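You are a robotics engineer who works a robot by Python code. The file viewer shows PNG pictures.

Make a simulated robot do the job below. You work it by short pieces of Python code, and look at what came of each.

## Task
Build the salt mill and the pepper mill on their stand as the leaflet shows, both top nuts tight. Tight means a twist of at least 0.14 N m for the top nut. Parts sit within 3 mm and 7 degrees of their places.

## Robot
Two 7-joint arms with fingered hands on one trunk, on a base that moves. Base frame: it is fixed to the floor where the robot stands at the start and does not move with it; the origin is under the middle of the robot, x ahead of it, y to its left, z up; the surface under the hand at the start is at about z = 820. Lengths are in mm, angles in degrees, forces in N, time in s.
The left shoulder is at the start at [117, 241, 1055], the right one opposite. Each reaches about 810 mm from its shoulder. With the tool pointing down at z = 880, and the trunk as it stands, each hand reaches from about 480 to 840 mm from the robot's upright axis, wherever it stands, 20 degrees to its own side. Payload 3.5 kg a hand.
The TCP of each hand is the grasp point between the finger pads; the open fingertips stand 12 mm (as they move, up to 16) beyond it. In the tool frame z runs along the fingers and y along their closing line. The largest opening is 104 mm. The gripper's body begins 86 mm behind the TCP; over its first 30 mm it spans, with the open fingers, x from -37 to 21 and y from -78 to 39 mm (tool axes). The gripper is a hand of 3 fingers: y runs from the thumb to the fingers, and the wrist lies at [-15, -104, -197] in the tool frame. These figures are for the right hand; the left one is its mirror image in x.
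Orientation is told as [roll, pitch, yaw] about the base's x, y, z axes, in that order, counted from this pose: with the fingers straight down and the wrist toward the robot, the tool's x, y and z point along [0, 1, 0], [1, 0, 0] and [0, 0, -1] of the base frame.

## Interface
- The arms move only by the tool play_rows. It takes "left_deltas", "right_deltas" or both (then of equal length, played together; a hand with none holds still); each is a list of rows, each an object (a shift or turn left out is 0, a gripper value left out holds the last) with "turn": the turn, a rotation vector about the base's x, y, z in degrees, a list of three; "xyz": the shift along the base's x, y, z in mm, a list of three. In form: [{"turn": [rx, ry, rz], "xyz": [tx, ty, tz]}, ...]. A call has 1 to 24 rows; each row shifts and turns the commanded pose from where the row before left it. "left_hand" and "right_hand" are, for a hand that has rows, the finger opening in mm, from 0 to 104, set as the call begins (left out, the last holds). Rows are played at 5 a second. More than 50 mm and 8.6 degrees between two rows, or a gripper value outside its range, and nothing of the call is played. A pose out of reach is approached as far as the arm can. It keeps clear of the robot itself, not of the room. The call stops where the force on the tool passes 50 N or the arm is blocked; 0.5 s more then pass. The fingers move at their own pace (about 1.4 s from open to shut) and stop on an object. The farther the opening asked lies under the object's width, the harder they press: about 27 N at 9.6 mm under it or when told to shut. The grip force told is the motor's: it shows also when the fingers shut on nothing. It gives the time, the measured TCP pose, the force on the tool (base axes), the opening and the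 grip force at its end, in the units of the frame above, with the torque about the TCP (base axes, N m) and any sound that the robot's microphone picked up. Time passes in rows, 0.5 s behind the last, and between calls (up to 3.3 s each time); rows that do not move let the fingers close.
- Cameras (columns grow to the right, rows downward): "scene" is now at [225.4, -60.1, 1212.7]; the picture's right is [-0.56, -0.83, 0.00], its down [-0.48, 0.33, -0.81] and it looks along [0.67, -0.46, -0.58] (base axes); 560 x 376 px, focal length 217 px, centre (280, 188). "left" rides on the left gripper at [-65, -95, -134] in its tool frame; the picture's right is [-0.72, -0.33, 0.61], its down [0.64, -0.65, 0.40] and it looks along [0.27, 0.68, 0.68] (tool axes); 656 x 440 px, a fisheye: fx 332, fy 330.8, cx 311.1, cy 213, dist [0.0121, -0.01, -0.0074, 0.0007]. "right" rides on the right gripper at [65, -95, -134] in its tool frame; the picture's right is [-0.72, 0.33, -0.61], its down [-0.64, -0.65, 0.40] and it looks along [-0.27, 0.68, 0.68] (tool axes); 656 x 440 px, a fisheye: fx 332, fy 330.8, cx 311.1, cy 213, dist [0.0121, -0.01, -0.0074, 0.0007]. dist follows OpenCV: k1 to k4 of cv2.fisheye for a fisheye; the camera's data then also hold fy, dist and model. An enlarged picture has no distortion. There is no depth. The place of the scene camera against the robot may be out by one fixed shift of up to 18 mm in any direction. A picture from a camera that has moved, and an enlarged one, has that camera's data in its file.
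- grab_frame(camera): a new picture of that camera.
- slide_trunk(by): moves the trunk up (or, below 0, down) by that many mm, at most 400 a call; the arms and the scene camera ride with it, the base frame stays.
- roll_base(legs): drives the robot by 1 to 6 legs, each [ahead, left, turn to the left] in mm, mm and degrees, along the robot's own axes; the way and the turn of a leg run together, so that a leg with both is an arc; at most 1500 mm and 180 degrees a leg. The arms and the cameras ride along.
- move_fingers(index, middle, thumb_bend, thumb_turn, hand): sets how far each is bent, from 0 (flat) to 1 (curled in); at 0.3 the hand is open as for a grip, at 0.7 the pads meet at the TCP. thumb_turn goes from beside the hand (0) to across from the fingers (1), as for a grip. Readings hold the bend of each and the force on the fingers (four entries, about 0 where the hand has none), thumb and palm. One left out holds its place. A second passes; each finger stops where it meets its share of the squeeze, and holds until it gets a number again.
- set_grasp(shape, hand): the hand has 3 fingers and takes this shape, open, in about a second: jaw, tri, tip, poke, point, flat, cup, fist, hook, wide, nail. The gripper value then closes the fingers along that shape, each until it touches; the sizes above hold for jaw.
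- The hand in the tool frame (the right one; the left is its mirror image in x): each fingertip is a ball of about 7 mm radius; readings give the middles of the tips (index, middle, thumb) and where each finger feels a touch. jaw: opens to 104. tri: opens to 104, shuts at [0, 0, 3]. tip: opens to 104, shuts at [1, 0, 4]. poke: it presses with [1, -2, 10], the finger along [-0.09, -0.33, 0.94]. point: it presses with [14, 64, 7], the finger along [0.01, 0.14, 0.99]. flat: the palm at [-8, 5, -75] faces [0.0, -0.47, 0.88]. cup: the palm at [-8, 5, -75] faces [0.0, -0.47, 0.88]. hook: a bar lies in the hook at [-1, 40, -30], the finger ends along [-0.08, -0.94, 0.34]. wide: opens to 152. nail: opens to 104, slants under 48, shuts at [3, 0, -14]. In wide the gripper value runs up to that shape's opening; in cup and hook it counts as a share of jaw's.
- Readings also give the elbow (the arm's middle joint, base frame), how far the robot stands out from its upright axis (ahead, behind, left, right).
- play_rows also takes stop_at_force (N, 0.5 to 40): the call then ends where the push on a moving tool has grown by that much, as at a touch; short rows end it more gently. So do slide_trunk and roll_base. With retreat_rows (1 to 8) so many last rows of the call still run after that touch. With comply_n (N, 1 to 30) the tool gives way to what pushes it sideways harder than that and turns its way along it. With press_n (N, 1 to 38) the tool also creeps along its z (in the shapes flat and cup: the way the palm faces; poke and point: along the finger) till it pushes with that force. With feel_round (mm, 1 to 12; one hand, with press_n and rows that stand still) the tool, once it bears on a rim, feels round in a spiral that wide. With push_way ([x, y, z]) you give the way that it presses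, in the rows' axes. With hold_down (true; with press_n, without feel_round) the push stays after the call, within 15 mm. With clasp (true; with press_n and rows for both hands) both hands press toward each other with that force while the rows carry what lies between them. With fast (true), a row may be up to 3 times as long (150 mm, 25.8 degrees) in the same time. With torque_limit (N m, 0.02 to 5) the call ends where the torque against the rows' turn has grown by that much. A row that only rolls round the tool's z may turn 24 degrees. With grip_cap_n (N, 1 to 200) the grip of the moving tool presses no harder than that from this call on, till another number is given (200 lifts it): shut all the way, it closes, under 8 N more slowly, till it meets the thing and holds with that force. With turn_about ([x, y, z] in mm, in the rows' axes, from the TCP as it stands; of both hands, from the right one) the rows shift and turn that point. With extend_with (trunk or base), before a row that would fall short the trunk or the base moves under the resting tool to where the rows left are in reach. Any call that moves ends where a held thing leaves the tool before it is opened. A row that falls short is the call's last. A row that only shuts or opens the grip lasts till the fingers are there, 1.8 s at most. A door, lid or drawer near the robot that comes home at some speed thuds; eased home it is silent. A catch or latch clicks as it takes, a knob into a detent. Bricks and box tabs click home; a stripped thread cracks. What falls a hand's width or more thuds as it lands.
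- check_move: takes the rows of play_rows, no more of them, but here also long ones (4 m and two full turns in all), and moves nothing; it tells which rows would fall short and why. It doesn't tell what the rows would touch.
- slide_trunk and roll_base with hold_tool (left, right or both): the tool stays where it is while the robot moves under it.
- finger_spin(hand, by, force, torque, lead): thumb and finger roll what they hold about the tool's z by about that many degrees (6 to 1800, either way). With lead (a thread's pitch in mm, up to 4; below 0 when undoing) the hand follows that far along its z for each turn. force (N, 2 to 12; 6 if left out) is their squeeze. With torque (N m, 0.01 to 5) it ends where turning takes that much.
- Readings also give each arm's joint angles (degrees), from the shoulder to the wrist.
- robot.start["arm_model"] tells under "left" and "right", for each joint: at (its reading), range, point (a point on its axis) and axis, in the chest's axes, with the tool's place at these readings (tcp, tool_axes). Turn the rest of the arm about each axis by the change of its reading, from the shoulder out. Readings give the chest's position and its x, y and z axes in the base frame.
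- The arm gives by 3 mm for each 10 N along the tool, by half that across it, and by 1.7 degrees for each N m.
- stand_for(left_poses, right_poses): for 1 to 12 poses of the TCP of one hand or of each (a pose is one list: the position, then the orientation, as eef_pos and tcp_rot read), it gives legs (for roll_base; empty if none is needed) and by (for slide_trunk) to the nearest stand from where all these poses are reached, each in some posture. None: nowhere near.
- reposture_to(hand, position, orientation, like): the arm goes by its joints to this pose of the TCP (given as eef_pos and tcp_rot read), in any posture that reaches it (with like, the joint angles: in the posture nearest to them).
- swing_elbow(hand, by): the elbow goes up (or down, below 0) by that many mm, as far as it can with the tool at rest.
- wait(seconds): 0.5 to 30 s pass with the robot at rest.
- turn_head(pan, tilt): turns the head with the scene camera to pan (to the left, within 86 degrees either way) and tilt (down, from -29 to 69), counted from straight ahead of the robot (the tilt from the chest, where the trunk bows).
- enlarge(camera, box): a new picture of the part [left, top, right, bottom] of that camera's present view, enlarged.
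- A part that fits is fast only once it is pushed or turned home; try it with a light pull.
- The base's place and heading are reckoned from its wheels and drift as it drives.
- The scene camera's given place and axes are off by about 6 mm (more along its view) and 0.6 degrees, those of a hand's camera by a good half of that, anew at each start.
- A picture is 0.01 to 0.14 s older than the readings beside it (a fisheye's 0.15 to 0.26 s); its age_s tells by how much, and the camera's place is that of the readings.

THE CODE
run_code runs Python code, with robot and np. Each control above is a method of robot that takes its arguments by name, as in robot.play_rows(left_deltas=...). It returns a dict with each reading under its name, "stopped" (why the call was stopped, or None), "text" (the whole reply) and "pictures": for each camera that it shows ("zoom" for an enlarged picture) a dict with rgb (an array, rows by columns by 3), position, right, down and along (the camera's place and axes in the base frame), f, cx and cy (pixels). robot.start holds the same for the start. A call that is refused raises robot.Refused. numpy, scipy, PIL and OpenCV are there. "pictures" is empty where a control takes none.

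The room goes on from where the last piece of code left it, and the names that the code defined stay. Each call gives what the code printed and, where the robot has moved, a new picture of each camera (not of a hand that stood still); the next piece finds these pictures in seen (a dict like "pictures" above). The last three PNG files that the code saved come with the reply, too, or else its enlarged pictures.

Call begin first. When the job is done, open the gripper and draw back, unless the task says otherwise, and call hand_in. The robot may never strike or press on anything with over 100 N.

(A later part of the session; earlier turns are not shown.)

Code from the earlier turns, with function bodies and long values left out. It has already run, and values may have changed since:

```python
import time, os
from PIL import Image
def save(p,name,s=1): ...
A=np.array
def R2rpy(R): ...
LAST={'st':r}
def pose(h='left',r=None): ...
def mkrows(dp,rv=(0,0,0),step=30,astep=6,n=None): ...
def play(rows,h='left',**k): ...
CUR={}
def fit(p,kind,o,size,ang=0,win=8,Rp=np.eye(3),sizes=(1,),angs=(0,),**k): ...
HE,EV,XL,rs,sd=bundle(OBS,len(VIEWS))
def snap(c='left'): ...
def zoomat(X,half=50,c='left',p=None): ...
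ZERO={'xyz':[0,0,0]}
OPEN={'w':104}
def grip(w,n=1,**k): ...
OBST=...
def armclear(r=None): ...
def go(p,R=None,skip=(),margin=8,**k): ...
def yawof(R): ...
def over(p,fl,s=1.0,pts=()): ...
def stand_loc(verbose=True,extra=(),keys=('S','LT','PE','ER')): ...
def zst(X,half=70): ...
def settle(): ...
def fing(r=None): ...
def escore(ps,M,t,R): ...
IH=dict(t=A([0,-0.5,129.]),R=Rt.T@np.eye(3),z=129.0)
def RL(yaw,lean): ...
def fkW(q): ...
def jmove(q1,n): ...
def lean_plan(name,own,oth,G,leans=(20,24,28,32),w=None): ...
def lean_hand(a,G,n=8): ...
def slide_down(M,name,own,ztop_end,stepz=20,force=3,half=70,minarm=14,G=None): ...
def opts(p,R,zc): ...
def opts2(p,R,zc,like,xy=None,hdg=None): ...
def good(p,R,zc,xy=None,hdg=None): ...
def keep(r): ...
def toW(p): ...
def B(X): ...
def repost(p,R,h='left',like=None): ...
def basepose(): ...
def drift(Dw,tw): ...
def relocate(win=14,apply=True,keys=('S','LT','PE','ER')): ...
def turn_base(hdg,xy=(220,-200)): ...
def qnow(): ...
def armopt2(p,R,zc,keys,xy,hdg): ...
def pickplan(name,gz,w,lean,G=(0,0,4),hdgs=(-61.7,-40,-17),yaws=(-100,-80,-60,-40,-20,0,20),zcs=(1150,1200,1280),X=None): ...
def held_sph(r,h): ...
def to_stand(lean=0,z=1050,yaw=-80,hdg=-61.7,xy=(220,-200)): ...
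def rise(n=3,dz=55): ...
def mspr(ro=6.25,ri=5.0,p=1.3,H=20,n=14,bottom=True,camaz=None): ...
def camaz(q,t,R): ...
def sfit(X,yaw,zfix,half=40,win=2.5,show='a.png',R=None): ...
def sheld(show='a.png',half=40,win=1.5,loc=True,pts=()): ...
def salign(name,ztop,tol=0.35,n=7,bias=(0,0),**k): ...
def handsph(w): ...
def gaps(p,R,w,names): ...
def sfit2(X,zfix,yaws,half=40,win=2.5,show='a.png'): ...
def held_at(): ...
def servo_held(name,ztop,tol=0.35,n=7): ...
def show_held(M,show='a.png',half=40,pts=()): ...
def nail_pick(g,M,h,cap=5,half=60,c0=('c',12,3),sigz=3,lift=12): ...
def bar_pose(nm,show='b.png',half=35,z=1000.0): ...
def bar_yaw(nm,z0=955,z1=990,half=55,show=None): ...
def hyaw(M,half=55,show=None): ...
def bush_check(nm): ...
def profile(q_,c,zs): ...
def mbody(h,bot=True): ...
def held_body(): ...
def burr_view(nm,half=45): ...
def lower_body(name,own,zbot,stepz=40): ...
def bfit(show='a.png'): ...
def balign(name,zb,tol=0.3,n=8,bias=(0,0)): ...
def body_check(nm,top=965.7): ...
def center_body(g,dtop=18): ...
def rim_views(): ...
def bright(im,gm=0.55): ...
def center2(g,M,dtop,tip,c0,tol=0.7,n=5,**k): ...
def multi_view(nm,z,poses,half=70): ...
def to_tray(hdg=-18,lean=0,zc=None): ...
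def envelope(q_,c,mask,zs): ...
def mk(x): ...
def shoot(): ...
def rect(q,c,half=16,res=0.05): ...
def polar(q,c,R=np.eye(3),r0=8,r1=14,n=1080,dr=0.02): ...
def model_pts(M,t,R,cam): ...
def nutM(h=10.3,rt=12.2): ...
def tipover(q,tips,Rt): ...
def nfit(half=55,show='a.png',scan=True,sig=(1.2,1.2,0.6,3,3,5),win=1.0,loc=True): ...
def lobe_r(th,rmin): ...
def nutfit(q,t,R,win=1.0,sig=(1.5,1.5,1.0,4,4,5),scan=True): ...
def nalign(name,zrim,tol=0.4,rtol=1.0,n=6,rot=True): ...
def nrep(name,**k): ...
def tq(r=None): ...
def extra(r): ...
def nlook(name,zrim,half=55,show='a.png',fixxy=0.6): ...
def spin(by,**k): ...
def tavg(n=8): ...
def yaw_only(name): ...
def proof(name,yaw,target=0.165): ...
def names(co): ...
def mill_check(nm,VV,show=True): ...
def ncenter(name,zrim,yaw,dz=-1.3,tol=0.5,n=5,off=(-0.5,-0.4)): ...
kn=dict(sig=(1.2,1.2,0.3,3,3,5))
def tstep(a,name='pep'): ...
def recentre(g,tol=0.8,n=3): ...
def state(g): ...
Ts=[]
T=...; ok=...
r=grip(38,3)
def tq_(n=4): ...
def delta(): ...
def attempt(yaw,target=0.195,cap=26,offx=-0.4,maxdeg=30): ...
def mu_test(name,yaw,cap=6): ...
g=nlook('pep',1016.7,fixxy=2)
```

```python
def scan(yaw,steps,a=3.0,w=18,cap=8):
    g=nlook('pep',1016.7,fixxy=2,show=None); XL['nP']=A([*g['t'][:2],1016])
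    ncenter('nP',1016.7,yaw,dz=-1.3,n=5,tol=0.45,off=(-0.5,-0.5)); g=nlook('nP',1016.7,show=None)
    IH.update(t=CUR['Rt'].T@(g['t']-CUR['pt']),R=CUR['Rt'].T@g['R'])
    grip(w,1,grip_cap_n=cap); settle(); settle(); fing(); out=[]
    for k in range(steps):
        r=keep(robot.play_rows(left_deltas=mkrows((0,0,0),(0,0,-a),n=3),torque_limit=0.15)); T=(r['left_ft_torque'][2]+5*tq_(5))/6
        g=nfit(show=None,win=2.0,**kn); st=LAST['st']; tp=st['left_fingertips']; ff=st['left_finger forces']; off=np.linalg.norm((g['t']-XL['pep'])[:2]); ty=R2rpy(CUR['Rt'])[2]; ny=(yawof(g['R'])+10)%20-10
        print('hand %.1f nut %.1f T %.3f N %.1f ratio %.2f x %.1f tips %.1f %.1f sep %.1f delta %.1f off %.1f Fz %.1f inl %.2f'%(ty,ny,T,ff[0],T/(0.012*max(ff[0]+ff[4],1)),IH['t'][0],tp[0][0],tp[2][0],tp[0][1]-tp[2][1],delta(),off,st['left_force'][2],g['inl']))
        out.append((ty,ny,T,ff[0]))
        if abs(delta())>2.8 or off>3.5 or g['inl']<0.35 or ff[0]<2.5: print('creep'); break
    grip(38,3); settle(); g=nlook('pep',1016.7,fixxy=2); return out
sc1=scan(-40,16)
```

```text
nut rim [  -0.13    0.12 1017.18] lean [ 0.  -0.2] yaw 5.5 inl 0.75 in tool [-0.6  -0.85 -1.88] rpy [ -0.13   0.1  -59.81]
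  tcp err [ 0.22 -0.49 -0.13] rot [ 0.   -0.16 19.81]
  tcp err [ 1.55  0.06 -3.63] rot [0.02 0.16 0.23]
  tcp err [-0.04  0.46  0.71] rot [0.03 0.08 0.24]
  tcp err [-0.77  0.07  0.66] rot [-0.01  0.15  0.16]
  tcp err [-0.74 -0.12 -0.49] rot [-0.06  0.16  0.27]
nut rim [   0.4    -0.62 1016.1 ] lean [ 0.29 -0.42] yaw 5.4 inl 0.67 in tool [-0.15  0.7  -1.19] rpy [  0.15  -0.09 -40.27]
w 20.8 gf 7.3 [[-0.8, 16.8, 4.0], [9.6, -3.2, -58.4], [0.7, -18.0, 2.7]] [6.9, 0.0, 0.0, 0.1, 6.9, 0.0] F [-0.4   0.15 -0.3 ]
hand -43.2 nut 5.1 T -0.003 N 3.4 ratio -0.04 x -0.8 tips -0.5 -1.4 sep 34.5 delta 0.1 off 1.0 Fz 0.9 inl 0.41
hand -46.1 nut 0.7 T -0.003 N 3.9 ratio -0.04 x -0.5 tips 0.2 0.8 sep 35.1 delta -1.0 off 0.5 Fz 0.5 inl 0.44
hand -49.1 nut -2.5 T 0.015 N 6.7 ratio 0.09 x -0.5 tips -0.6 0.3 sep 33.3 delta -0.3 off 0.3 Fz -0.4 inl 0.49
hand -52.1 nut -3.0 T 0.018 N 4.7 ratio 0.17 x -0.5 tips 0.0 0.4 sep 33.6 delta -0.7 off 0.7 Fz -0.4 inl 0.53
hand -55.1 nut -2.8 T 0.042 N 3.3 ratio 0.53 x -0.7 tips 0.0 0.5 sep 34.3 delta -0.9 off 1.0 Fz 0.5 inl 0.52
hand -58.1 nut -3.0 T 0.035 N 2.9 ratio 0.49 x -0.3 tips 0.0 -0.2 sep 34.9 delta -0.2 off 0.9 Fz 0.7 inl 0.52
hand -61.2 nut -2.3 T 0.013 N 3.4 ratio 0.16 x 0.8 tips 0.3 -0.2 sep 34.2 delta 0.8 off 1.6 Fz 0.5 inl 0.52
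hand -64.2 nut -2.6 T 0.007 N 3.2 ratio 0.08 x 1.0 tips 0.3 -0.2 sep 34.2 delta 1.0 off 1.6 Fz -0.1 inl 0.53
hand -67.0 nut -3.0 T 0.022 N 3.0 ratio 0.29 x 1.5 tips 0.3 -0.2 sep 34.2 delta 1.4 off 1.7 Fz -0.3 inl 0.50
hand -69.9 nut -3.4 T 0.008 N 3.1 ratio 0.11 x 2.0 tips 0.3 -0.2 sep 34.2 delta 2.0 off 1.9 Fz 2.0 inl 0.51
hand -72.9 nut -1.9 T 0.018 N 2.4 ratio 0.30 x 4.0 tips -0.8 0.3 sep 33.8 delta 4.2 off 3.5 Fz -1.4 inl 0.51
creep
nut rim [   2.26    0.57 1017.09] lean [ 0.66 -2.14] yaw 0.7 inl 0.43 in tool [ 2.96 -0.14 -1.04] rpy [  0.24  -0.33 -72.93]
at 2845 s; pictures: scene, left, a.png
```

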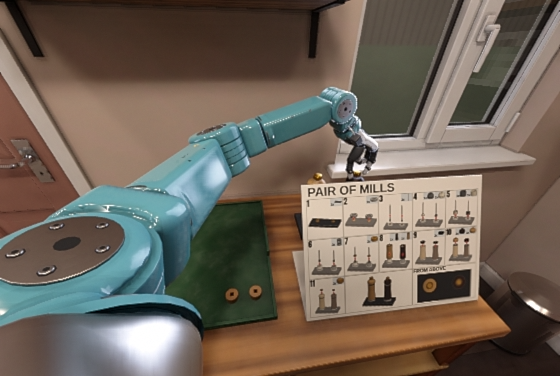

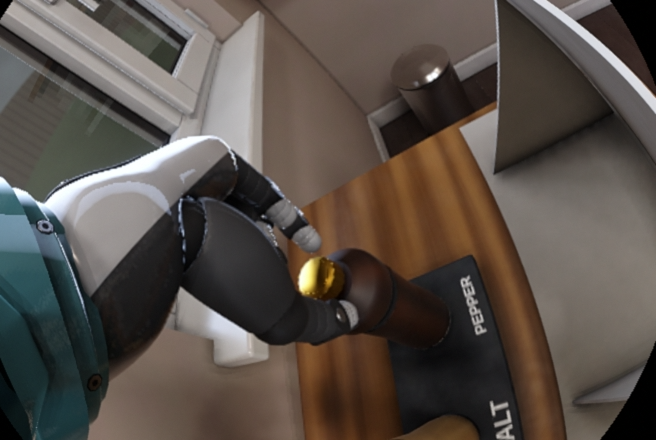

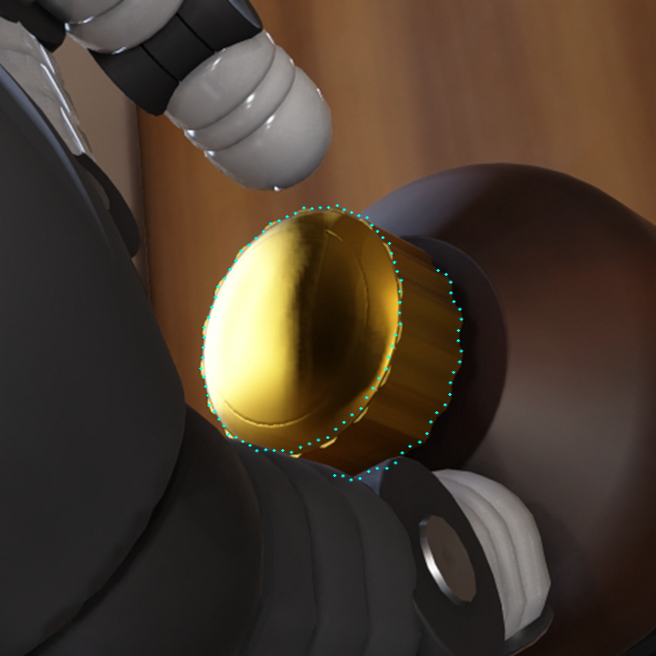

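```python
def nlook2(z=1016.7,show='a.png',name='pep'):
    stand_loc(False); t=A([*XL[name][:2],z]); q=zst(t,55); CUR['q']=q; Mc=[('c',12.05,0,'all'),('c',12.05,-9.95,'near',70)]; gr=np.arange(-5,5.1,0.5)
    _,a,b=max((escore([q],Mc,t+A([a,b,0]),np.eye(3)),a,b) for a in gr for b in gr)
    g=nutfit(q,t+A([a,b,0]),np.eye(3),win=0.5,sig=(1,1,0.2,1,1,5))
    IH.update(t=CUR['Rt'].T@(g['t']-CUR['pt']),R=CUR['Rt'].T@g['R'])
    print('nut',g['t']-A([*XL[name][:2],0]),'lean',np.degrees(g['R'][:2,2]),'yaw %.1f inl %.2f'%((yawof(g['R'])+10)%20-10,g['inl']),'in tool',IH['t'])
    if show: save(over(q,[g]),show)
    return g
def restore(yaw=-60,twist=5):
    g=nlook2(show=None); XL['nP']=A([*g['t'][:2],1016]); ncenter('nP',1016.7,yaw,dz=-1.3,n=4,tol=0.6,off=(-0.6,-0.5))
    grip(0,1,grip_cap_n=7); settle(); settle(); g=nlook2(show=None)
    for it in range(3):
        e=g['t']-A([*XL['pep'][:2],0]); e[2]=0
        if np.linalg.norm(e)<0.6: break
        play(mkrows(-e*0.9+A([0,0,min(0,1015.2-CUR['pt'][2])]),step=0.6),stop_at_force=4); settle(); g=nlook2(show=None)
    if twist: keep(robot.play_rows(left_deltas=mkrows((0,0,0),(0,0,-twist),n=5))); g=nlook2(show=None)
    grip(36,3); settle(); return nlook2()
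g=restore()
```

```text
nut [   2.26    0.95 1016.99] lean [0.55 0.55] yaw -0.8 inl 0.75 in tool [ 3.07 -0.51 -0.94]
  tcp err [-3.55 -1.22  0.7 ] rot [ 0.21  0.36 12.92]
  tcp err [ 0.41 -0.27  0.53] rot [ 0.18 -0.31  0.15]
nut [   0.93    1.62 1016.84] lean [0.11 0.31] yaw -1.5 inl 0.55 in tool [-1.75 -2.31 -1.42]
nut [  -0.3     0.44 1016.82] lean [-0.31  0.15] yaw -1.9 inl 0.55 in tool [-1.67 -2.12 -1.63]
nut [  -0.66    0.46 1016.91] lean [-0.48  0.16] yaw -2.0 inl 0.54 in tool [-1.74 -2.23 -1.45]
nut [   0.07   -0.01 1016.93] lean [-0.01 -0.12] yaw -1.7 inl 0.71 in tool [-1.32 -1.86 -2.58]
at 2856 s; pictures: scene, left, a.png
```

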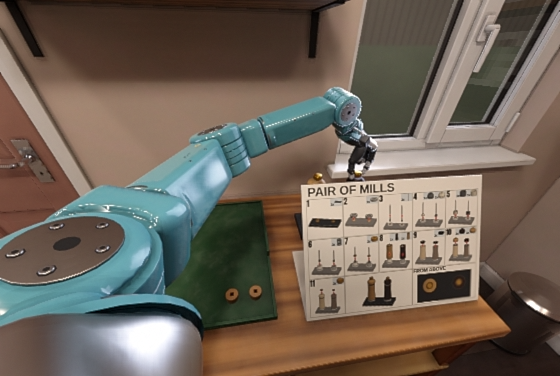

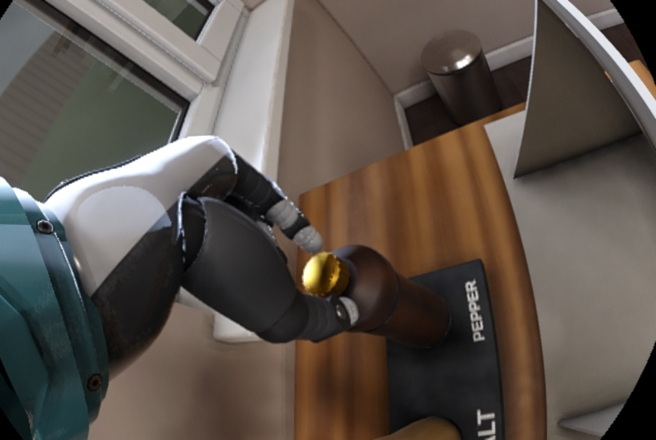

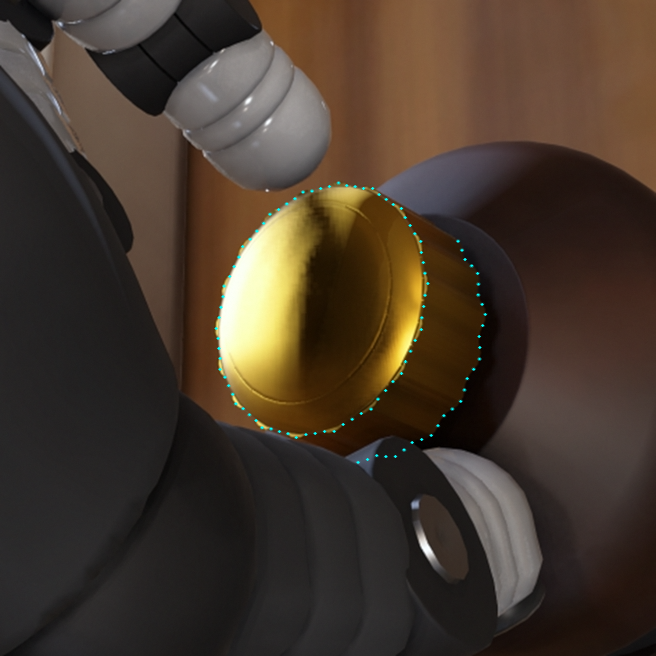

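```python
def rd(r): 
    tp=r['left_fingertips']; return 'T %.2f gf %.1f w %.1f N %.1f tips %.1f %.1f touch %s F %s'%(r['left_ft_torque'][2],r['left_gripper_force'],r['left_grip_width'],r['left_finger forces'][0],tp[0][0],tp[2][0],r['left_touch'],r['left_force'])
def place_pinch(yaw,x=-0.8,y=-1.8,z=-1.7,n=8):
    g=nlook2(show=None); XL['nP']=A([*g['t'][:2],1016])
    if abs(R2rpy(CUR['Rt'])[2]-yaw)>3: ncenter('nP',1016.7,yaw,dz=z,n=2,off=(x,y)); g=nlook2(show=None)
    for it in range(n):
        e=IH['t']-A([x,y,z])
        if abs(e[0])<0.3 and abs(e[1])<0.8 and abs(e[2])<0.8: break
        play(mkrows(CUR['Rt']@e*0.75,step=1),stop_at_force=3); settle(); g=nlook2(show=None)
    return g
def go_tight(yaw,x=-0.8,lim=0.13,deg=11,target=0.185,win=(-1.7,-0.1)):
    g=place_pinch(yaw,x); y0=(yawof(g['R'])+10)%20-10
    r=grip(0,1,grip_cap_n=26); print(rd(r))
    for k in range(2):
        if r['left_gripper_force']>24: break
        r=settle(); print(rd(r))
    g=nlook2(show=None); T=0
    if r['left_gripper_force']>24 and win[0]<IH['t'][0]<win[1]:
        r=keep(robot.play_rows(left_deltas=mkrows((0,0,0),(0,0,-deg),n=8),torque_limit=lim)); print(r['stopped'],r['left_tcp_rot'],rd(r)); x0=IH['t'][0]
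        for k in range(6):
            if r['left_gripper_force']<22 or r['left_grip_width']<13: print('lost'); break
            g=nlook2(show=None)
            if abs(IH['t'][0]-x0)>1.8 or g['inl']<0.35: print('creep'); break
            T=(r['left_ft_torque'][2]+2*tq_(2))/3; print('  T %.3f'%T)
            if T>target:
                T=tq_(6); print('  held %.3f'%T)
                if T>target-0.008: break
            r=keep(robot.play_rows(left_deltas=mkrows((0,0,0),(0,0,-2.5),n=2))); print(r['left_tcp_rot'],rd(r))
    else: print('grip not accepted')
    r=grip(36,3); settle(); g=nlook2(); print('nut yaw %.1f -> %.1f'%(y0,(yawof(g['R'])+10)%20-10),'T',T); return g
g=go_tight(-65)
```

```text
nut [   0.09   -0.02 1016.91] lean [-0.07 -0.17] yaw -1.8 inl 0.71 in tool [-1.31 -1.85 -2.57]
nut [   0.28   -0.11 1016.85] lean [-0.03 -0.19] yaw -1.8 inl 0.72 in tool [-1.25 -1.77 -1.44]
nut [   0.25   -0.04 1016.94] lean [-0.03 -0.17] yaw -1.8 inl 0.71 in tool [-1.27 -1.79 -1.52]
nut [   0.26   -0.04 1016.92] lean [-0.02 -0.16] yaw -1.7 inl 0.73 in tool [-1.27 -1.78 -1.5 ]
nut [   0.25   -0.04 1016.94] lean [-0.02 -0.16] yaw -1.7 inl 0.72 in tool [-1.26 -1.79 -1.5 ]
nut [  -0.2    -0.17 1017.  ] lean [-0.13 -0.11] yaw -1.7 inl 0.72 in tool [-0.46 -1.25 -1.59]
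nut [  -0.2    -0.01 1016.98] lean [-0.18 -0.08] yaw -1.7 inl 0.69 in tool [ 0.12 -2.08 -1.53]
nut [   0.1    -0.03 1016.94] lean [ 0.01 -0.04] yaw -1.8 inl 0.71 in tool [-0.5  -1.23 -1.64]
nut [  -0.03   -0.18 1016.87] lean [-0.09 -0.17] yaw -1.7 inl 0.74 in tool [-1.2  -1.75 -1.5 ]
T 0.01 gf 25.7 w 16.9 N 24.5 tips -0.2 0.0 touch [[0.3, 10.9, 4.0], None, [-0.8, -12.8, 2.5]] F [0.7  0.09 0.  ]
nut [   0.34   -1.01 1016.86] lean [ 0.04 -0.51] yaw 2.2 inl 0.51 in tool [-1.33 -0.83 -2.01]
None [   0.      0.1  -100.81] T 0.05 gf 25.2 w 17.4 N 24.7 tips 0.3 -1.9 touch [[-0.2, 10.8, 3.8], None, [-1.7, -11.9, 2.7]] F [-0.19  0.8  -0.1 ]
nut [  -0.08   -1.11 1016.87] lean [-0.13 -0.34] yaw -3.2 inl 0.47 in tool [-2.08 -0.65 -2.03]
  T 0.057
[   0.      0.2  -103.31] T 0.10 gf 26.2 w 17.4 N 25.2 tips 0.3 -1.9 touch [[-0.2, 10.6, 3.7], None, [-1.6, -12.0, 3.5]] F [-0.59  0.61 -0.4 ]
nut [   0.14   -0.97 1016.96] lean [-0.06 -0.31] yaw -3.6 inl 0.48 in tool [-2.1  -0.59 -2.06]
  T 0.103
[  -0.2     0.2  -105.81] T 0.12 gf 26.5 w 17.4 N 25.4 tips 0.3 -1.9 touch [[0.2, 11.2, 4.1], None, [-1.3, -12.1, 3.4]] F [0.11 0.8  0.1 ]
nut [   0.6    -1.6  1016.91] lean [ 0.04 -0.53] yaw -6.8 inl 0.50 in tool [-1.72 -0.44 -1.94]
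  T 0.140
[   0.      0.   -108.21] T 0.18 gf 25.8 w 16.9 N 25.9 tips 0.3 -0.2 touch [[0.1, 11.5, 4.1], None, [0.7, -12.4, 2.5]] F [-0.11 -0.5  -0.6 ]
nut [   0.87   -1.26 1017.  ] lean [ 0.1  -0.34] yaw -9.9 inl 0.53 in tool [-1.15 -0.32 -1.99]
  T 0.157
[   0.      0.   -110.81] T 0.19 gf 25.8 w 16.9 N 25.9 tips 0.3 -0.2 touch [[0.0, 10.9, 4.2], None, [0.4, -11.8, 3.2]] F [-0.2 -0.3  0.2]
nut [   1.26   -1.13 1016.92] lean [ 0.36 -0.33] yaw 9.0 inl 0.52 in tool [-1.23 -0.28 -2.03]
  T 0.193
  held 0.173
[   0.1     0.   -112.91] T 0.19 gf 26.2 w 16.9 N 26.3 tips 0.3 -0.2 touch [[-0.3, 10.5, 3.5], None, [0.2, -12.3, 2.9]] F [-0.7  -0.29  3.7 ]
nut [   0.95   -1.3  1016.95] lean [ 0.26 -0.49] yaw 6.4 inl 0.51 in tool [-1.5  -0.27 -2.27]
  T 0.170
[   0.1    -0.3  -116.01] T 0.19 gf 26.0 w 16.9 N 26.7 tips 0.3 -0.2 touch [[-1.3, 11.5, 3.0], None, [0.9, -11.8, 3.1]] F [ 0.4 -0.2  2.1]
nut [   0.33   -0.53 1016.92] lean [ 1.15 -0.38] yaw 7.5 inl 0.65 in tool [-2.11 -0.44 -3.39]
nut yaw -1.7 -> 7.5 T 0.17
at 2885 s; pictures: scene, left, a.png
```

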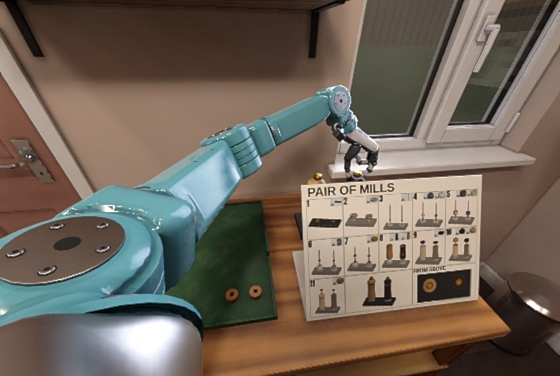

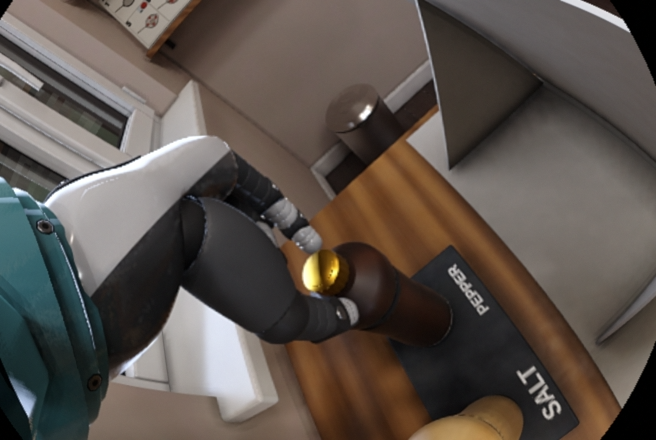

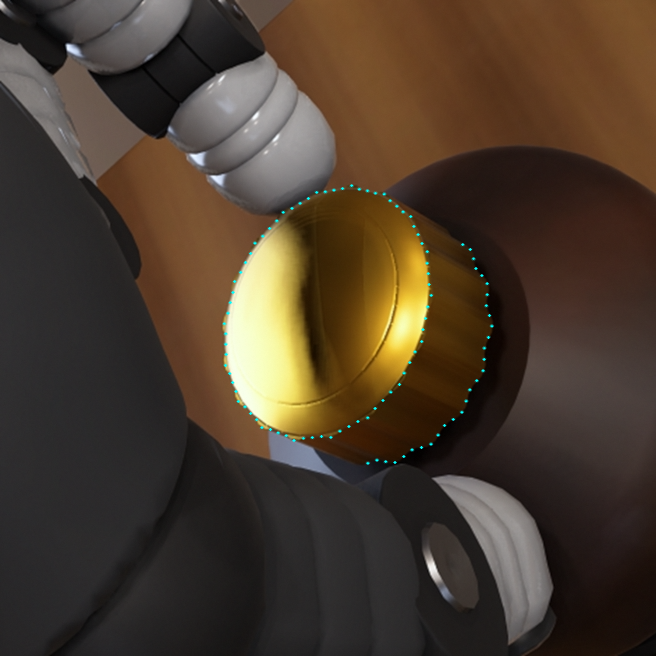

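```python
r=play(mkrows((0,0,39),step=4),stop_at_force=3); OBST['shP']=(880,-576.4,12.6,1021)
VP=[];VS=[]
def look_both():
    settle(); stand_loc(False)
    return {nm:dict(top=zst(A([*XL[nm][:2],995]),65),foot=zst(A([*XL[nm][:2],855]),45)) for nm in ('pep','salt')}
for P_,yw,nm in (((890,-560,1054),-92,'pep'),((905,-545,1054),-55,'pep'),((905,-600,1054),-60,'pep'),((905,-480,1054),-60,'salt'),((905,-425,1054),-55,'salt'),((890,-440,1054),-95,'salt')):
    go(P_,RL(yw,0),step=10); o_=look_both(); (VP if nm=='pep' else VS).append(o_[nm]); print(armclear())
oS=mill_check('salt',VS); os.rename('a.png','c.png') if 'os' in globals() else Image.open('a.png').save('c.png')
oP=mill_check('pep',VP)
```

```text
(np.float64(89.5056563706058), 'leaf')
Traceback (most recent call last):
  File "code322", line 7, in <module>
    go(P_,RL(yw,0),step=10); o_=look_both(); (VP if nm=='pep' else VS).append(o_[nm]); print(armclear())
                                ~~~~~~~~~^^
  File "code322", line 5, in look_both
    return {nm:dict(top=zst(A([*XL[nm][:2],995]),65),foot=zst(A([*XL[nm][:2],855]),45)) for nm in ('pep','salt')}
                        ~~~^^^^^^^^^^^^^^^^^^^^^^^^^
  File "code41", line 27, in zst
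    return place(zoomat(X,half),CUR['pt'],CUR['Rt'])
  File "code37", line 7, in place
    o={k:v for k,v in q.items()}; o['position']=pt+Rt@CP; o['right'],o['down'],o['along']=(Rt@CR).T; return o
                      ^^^^^^^
AttributeError: 'NoneType' object has no attribute 'items'
at 2892 s; pictures: scene, left, 6369_zoom.png, 6370_zoom.png, 6371_zoom.png
```

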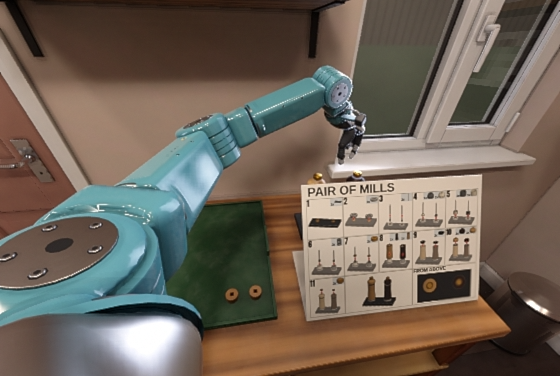

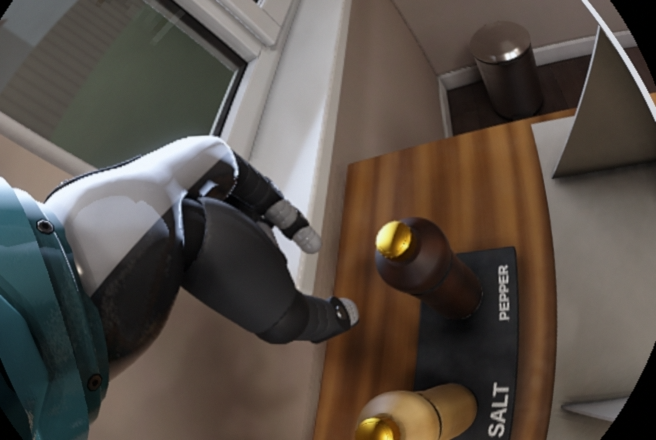

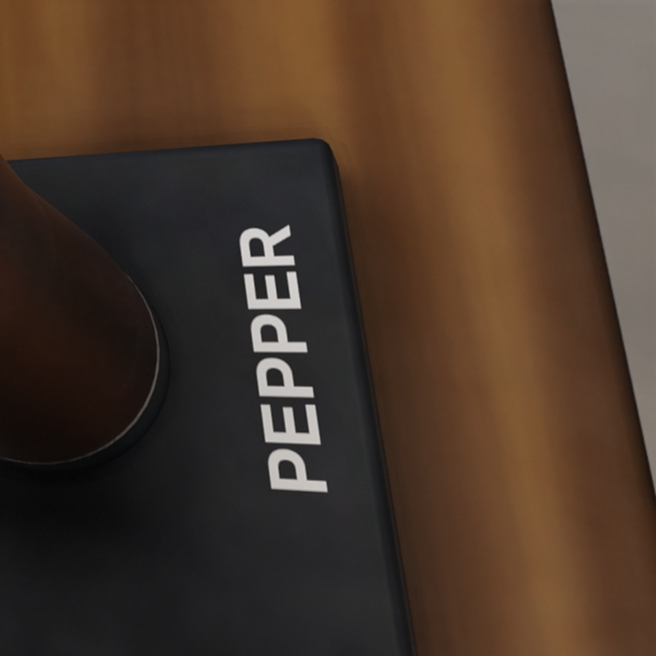

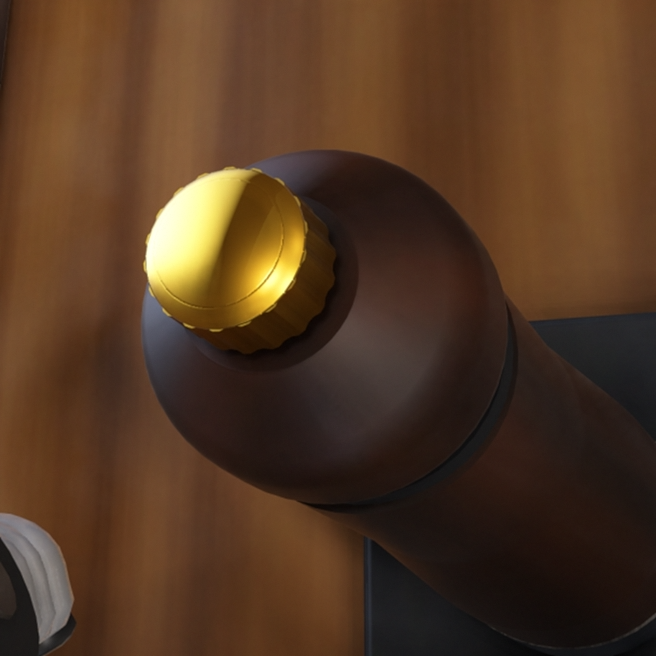

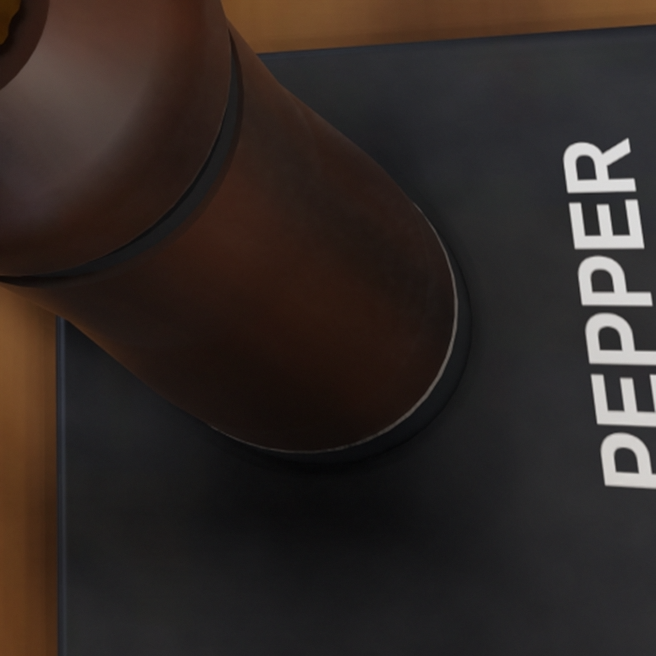

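```python
def look1(nm):
    settle(); stand_loc(False); return dict(top=zst(A([*XL[nm][:2],995]),65),foot=zst(A([*XL[nm][:2],855]),45))
VP.append(look1('pep'))
for P_,yw,nm in (((912,-595,1054),-60,'pep'),((912,-475,1054),-60,'salt'),((905,-425,1054),-55,'salt'),((890,-440,1054),-95,'salt')):
    go(P_,RL(yw,0),step=10); (VP if nm=='pep' else VS).append(look1(nm)); print(armclear())
oS=mill_check('salt',VS); Image.open('a.png').copy().save('c.png')
oP=mill_check('pep',VP)
```

```text
(np.float64(72.43822055527464), 'leaf')
(np.float64(109.38844641160222), 'shelf')
(np.float64(109.10452393845503), 'shelf')
(np.float64(109.7525921392928), 'shelf')
salt head [   0.6     0.42 1002.59] lean [0.6  0.37] yaw 0.0 inl 0.58
salt nut [   0.27   -0.22 1016.88] lean [ 1.53 -0.52] yaw -6.9 inl 0.59
salt bodytop [  0.49  -0.78 965.23] lean [-0.01  0.01] yaw -0.0 inl 0.52
salt ringfoot [  1.34  -0.79 840.26] lean [-0.  0.] yaw -0.0 inl 0.36
pep head [   0.67   -0.46 1002.59] lean [ 0.15 -0.17] yaw 0.0 inl 0.76
pep nut [   0.43   -0.06 1017.19] lean [ 1.09 -0.82] yaw 7.9 inl 0.65
pep bodytop [  0.86   0.06 965.55] lean [-0.   -0.01] yaw -0.0 inl 0.83
pep ringfoot [  0.19   0.38 840.43] lean [ 0.   -0.01] yaw -0.0 inl 0.87
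at 2903 s; pictures: scene, left, c.png, a.png, b.png
```

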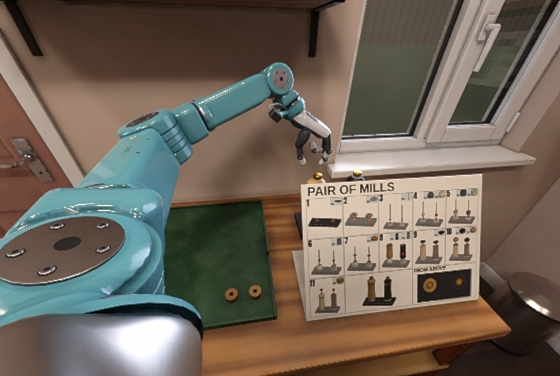

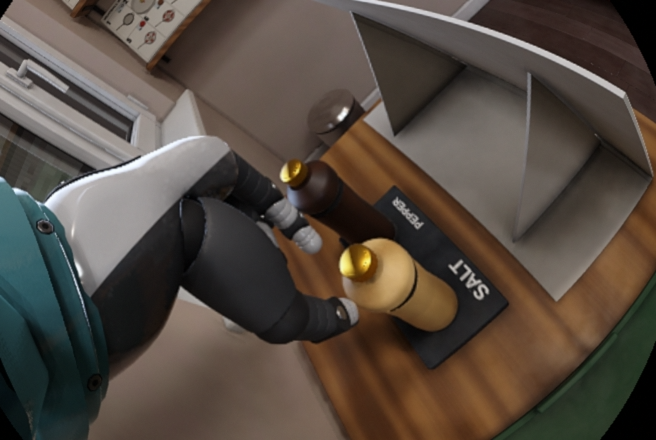

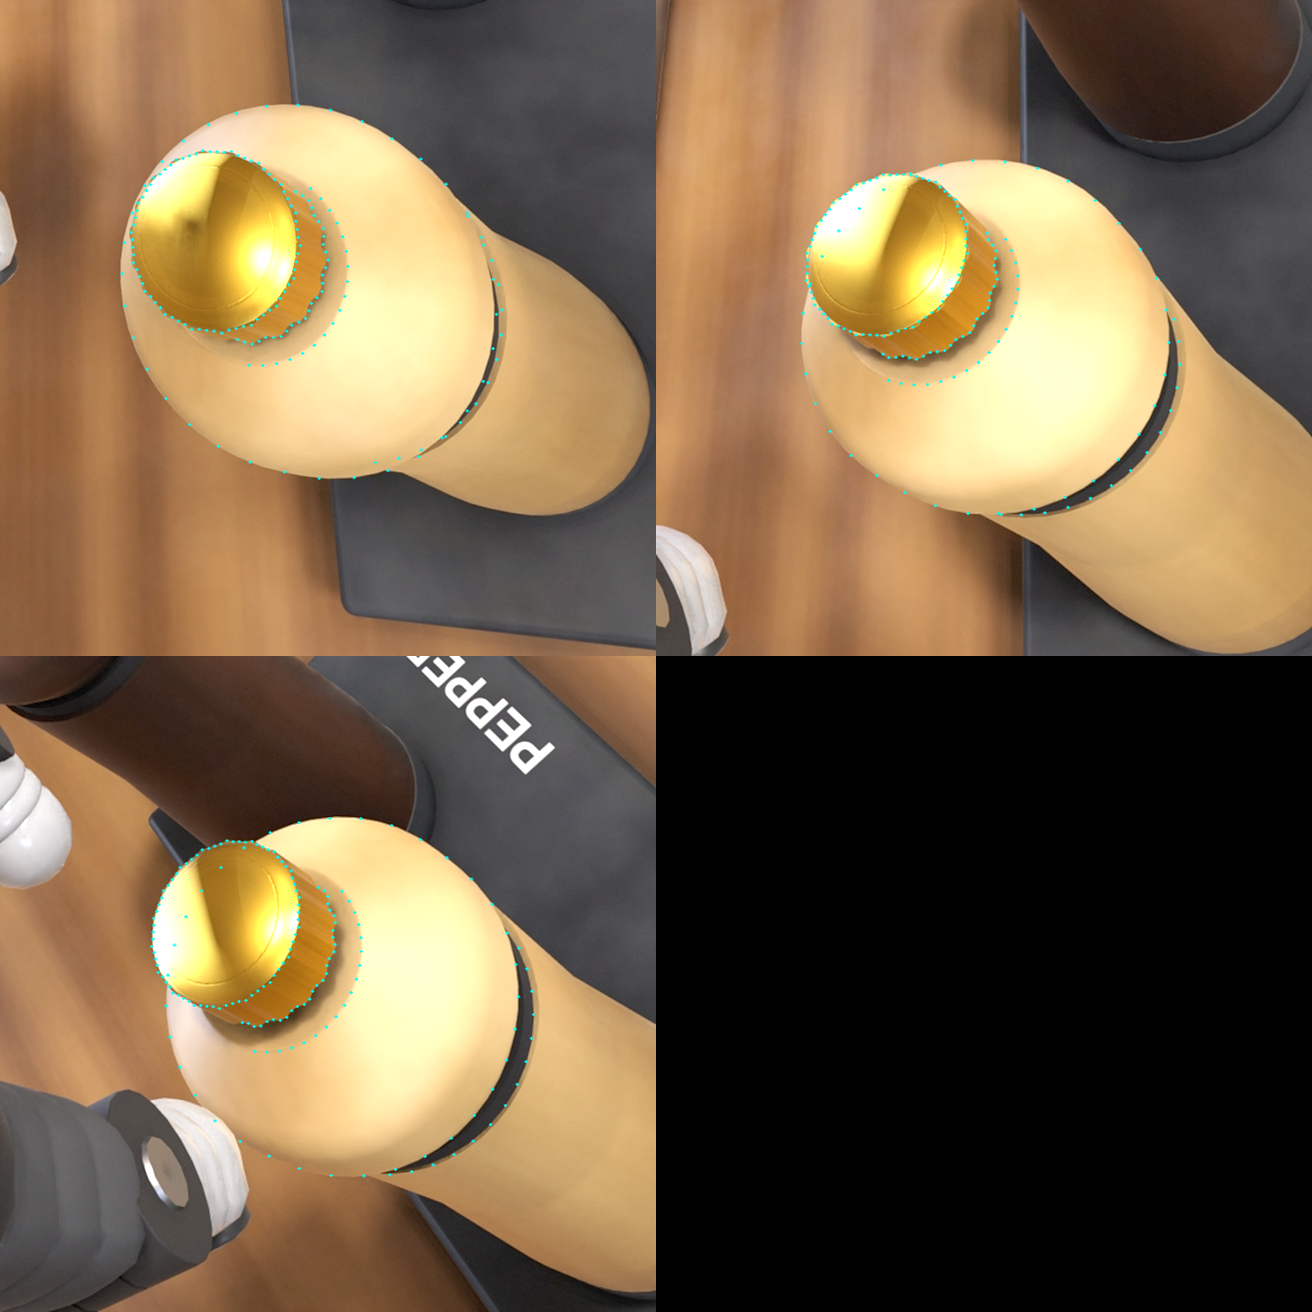

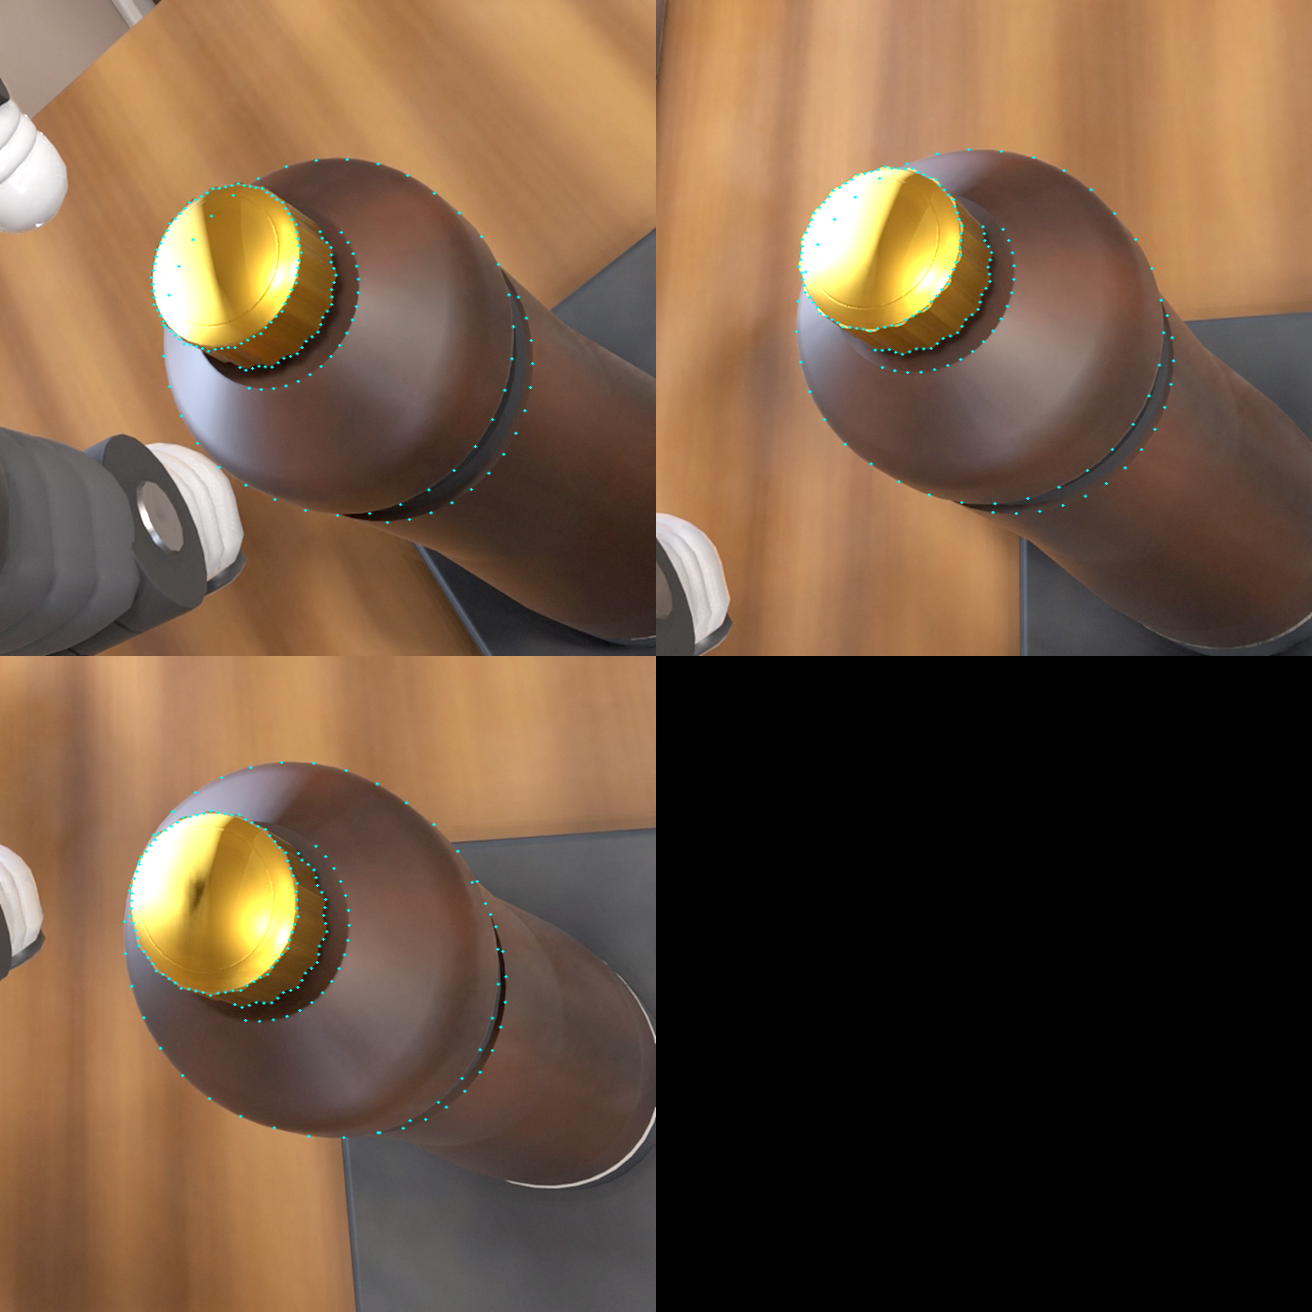

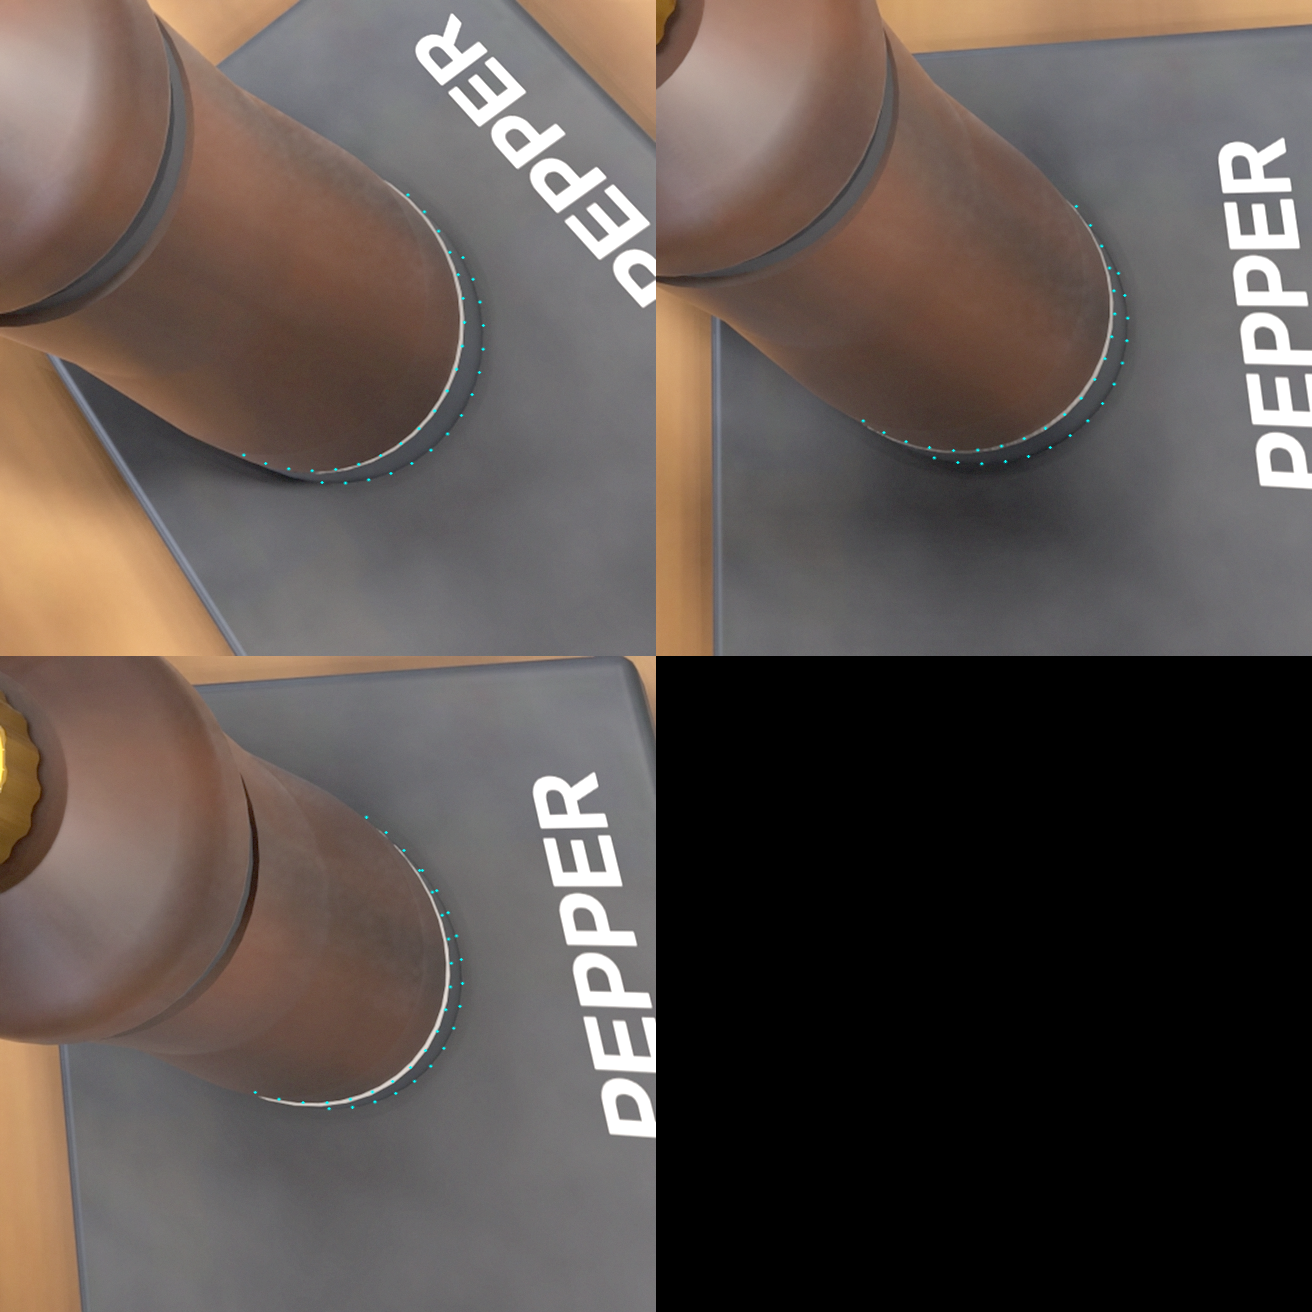

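```python
go((865,-390,1056),RL(-80,0),step=14); go((835,-265,1056),RL(-80,0),step=18); settle(); stand_loc()
qF=zst(A([879,-510,930]),105); save(bright(qF['rgb'],0.75),'a.png')
go((790,-190,1056),RL(-78,0),step=18); keep(robot.set_grasp(shape='jaw',hand='left')); OPEN['shape']='jaw'; grip(104,2,grip_cap_n=200)
r=keep(robot.wait(seconds=3)); fing(); print(extra(r),armclear(),pose()[0])
p=snap(); q=zoomat((658.5,-231,846),70)
if q is not None:
    for X in ((658,-204.3,846),(658.7,-259,846)):
        f=fit(q,'c',A(X,float),14,0,win=6); print(f['c'],f['size'],f['inl'])
save(robot.start['pictures']['scene']['rgb'],'b.png',1.5)
```

```text
loc ['S', 'LT', 'PE', 'ER'] dx [ 1.26 -0.36 -0.93  0.03  0.02 -0.11] maxres 0.22 TCP [ 832.79 -262.58 1055.9 ] [ -0.05   0.04 -80.03]
w 101.7 gf 0.0 [[-5.7, 58.6, 2.8], [11.5, 58.8, 4.3], [-0.3, -60.4, 1.5]] [0.1, 0.0, 0.0, 0.0, 0.0, 0.0] F [-0.1  -0.26  0.3 ]
[] (np.float64(119.77734404385748), 'shelf') [ 789.63 -190.74 1057.7 ]
[ 659.3  -205.75  846.  ] 13.94118353943415 0.9479166666666666
[ 660.06 -260.36  846.  ] 13.942407880647561 0.9479166666666666
at 2913 s; pictures: scene, left, a.png, b.png
```

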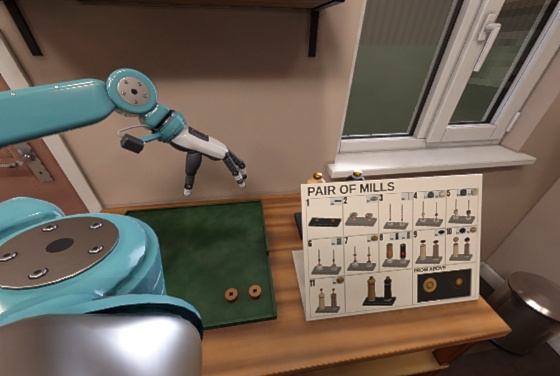

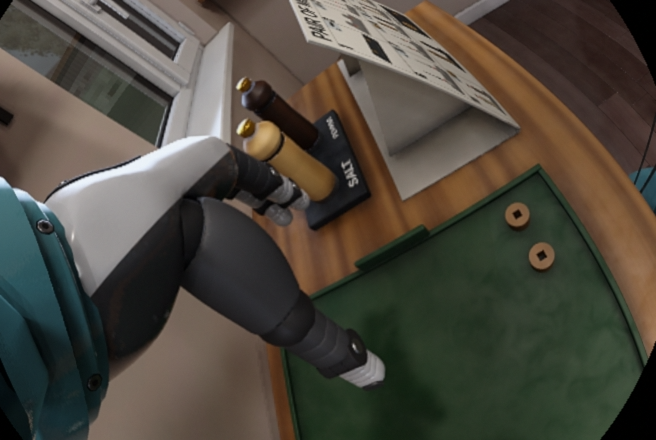

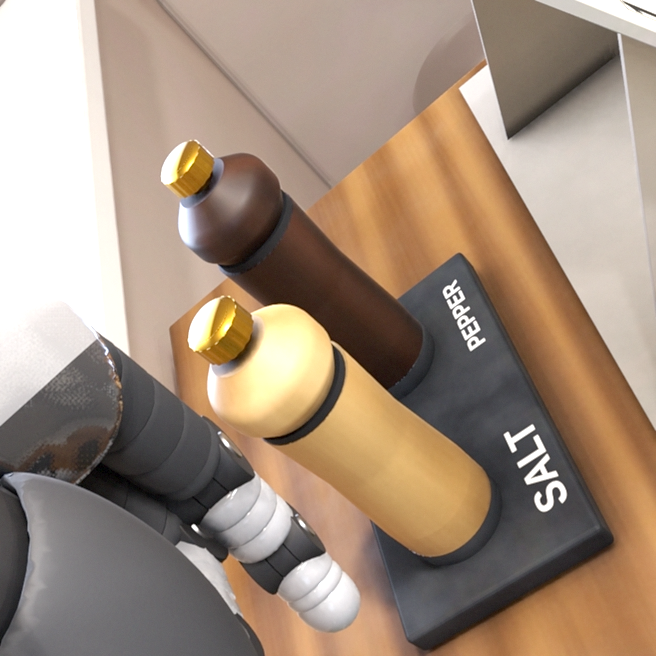

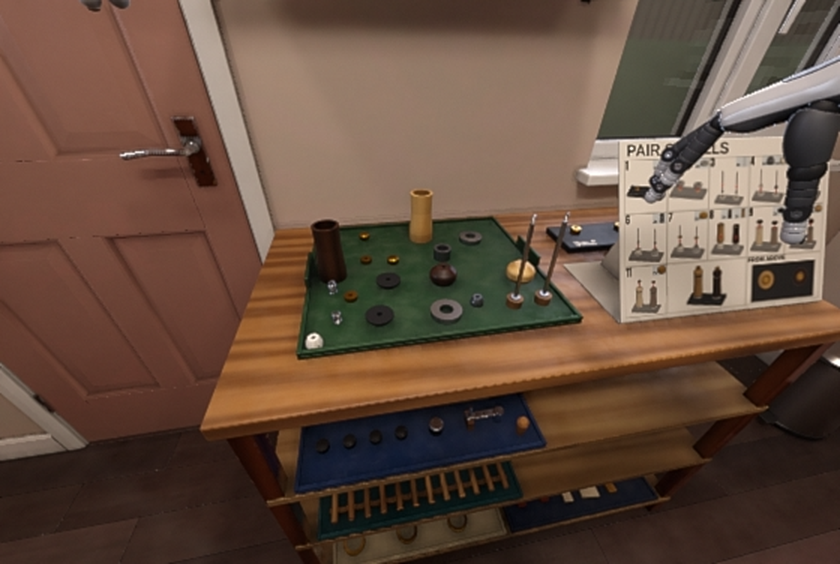

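Request:
hand_in()

```text
Handed in.
```

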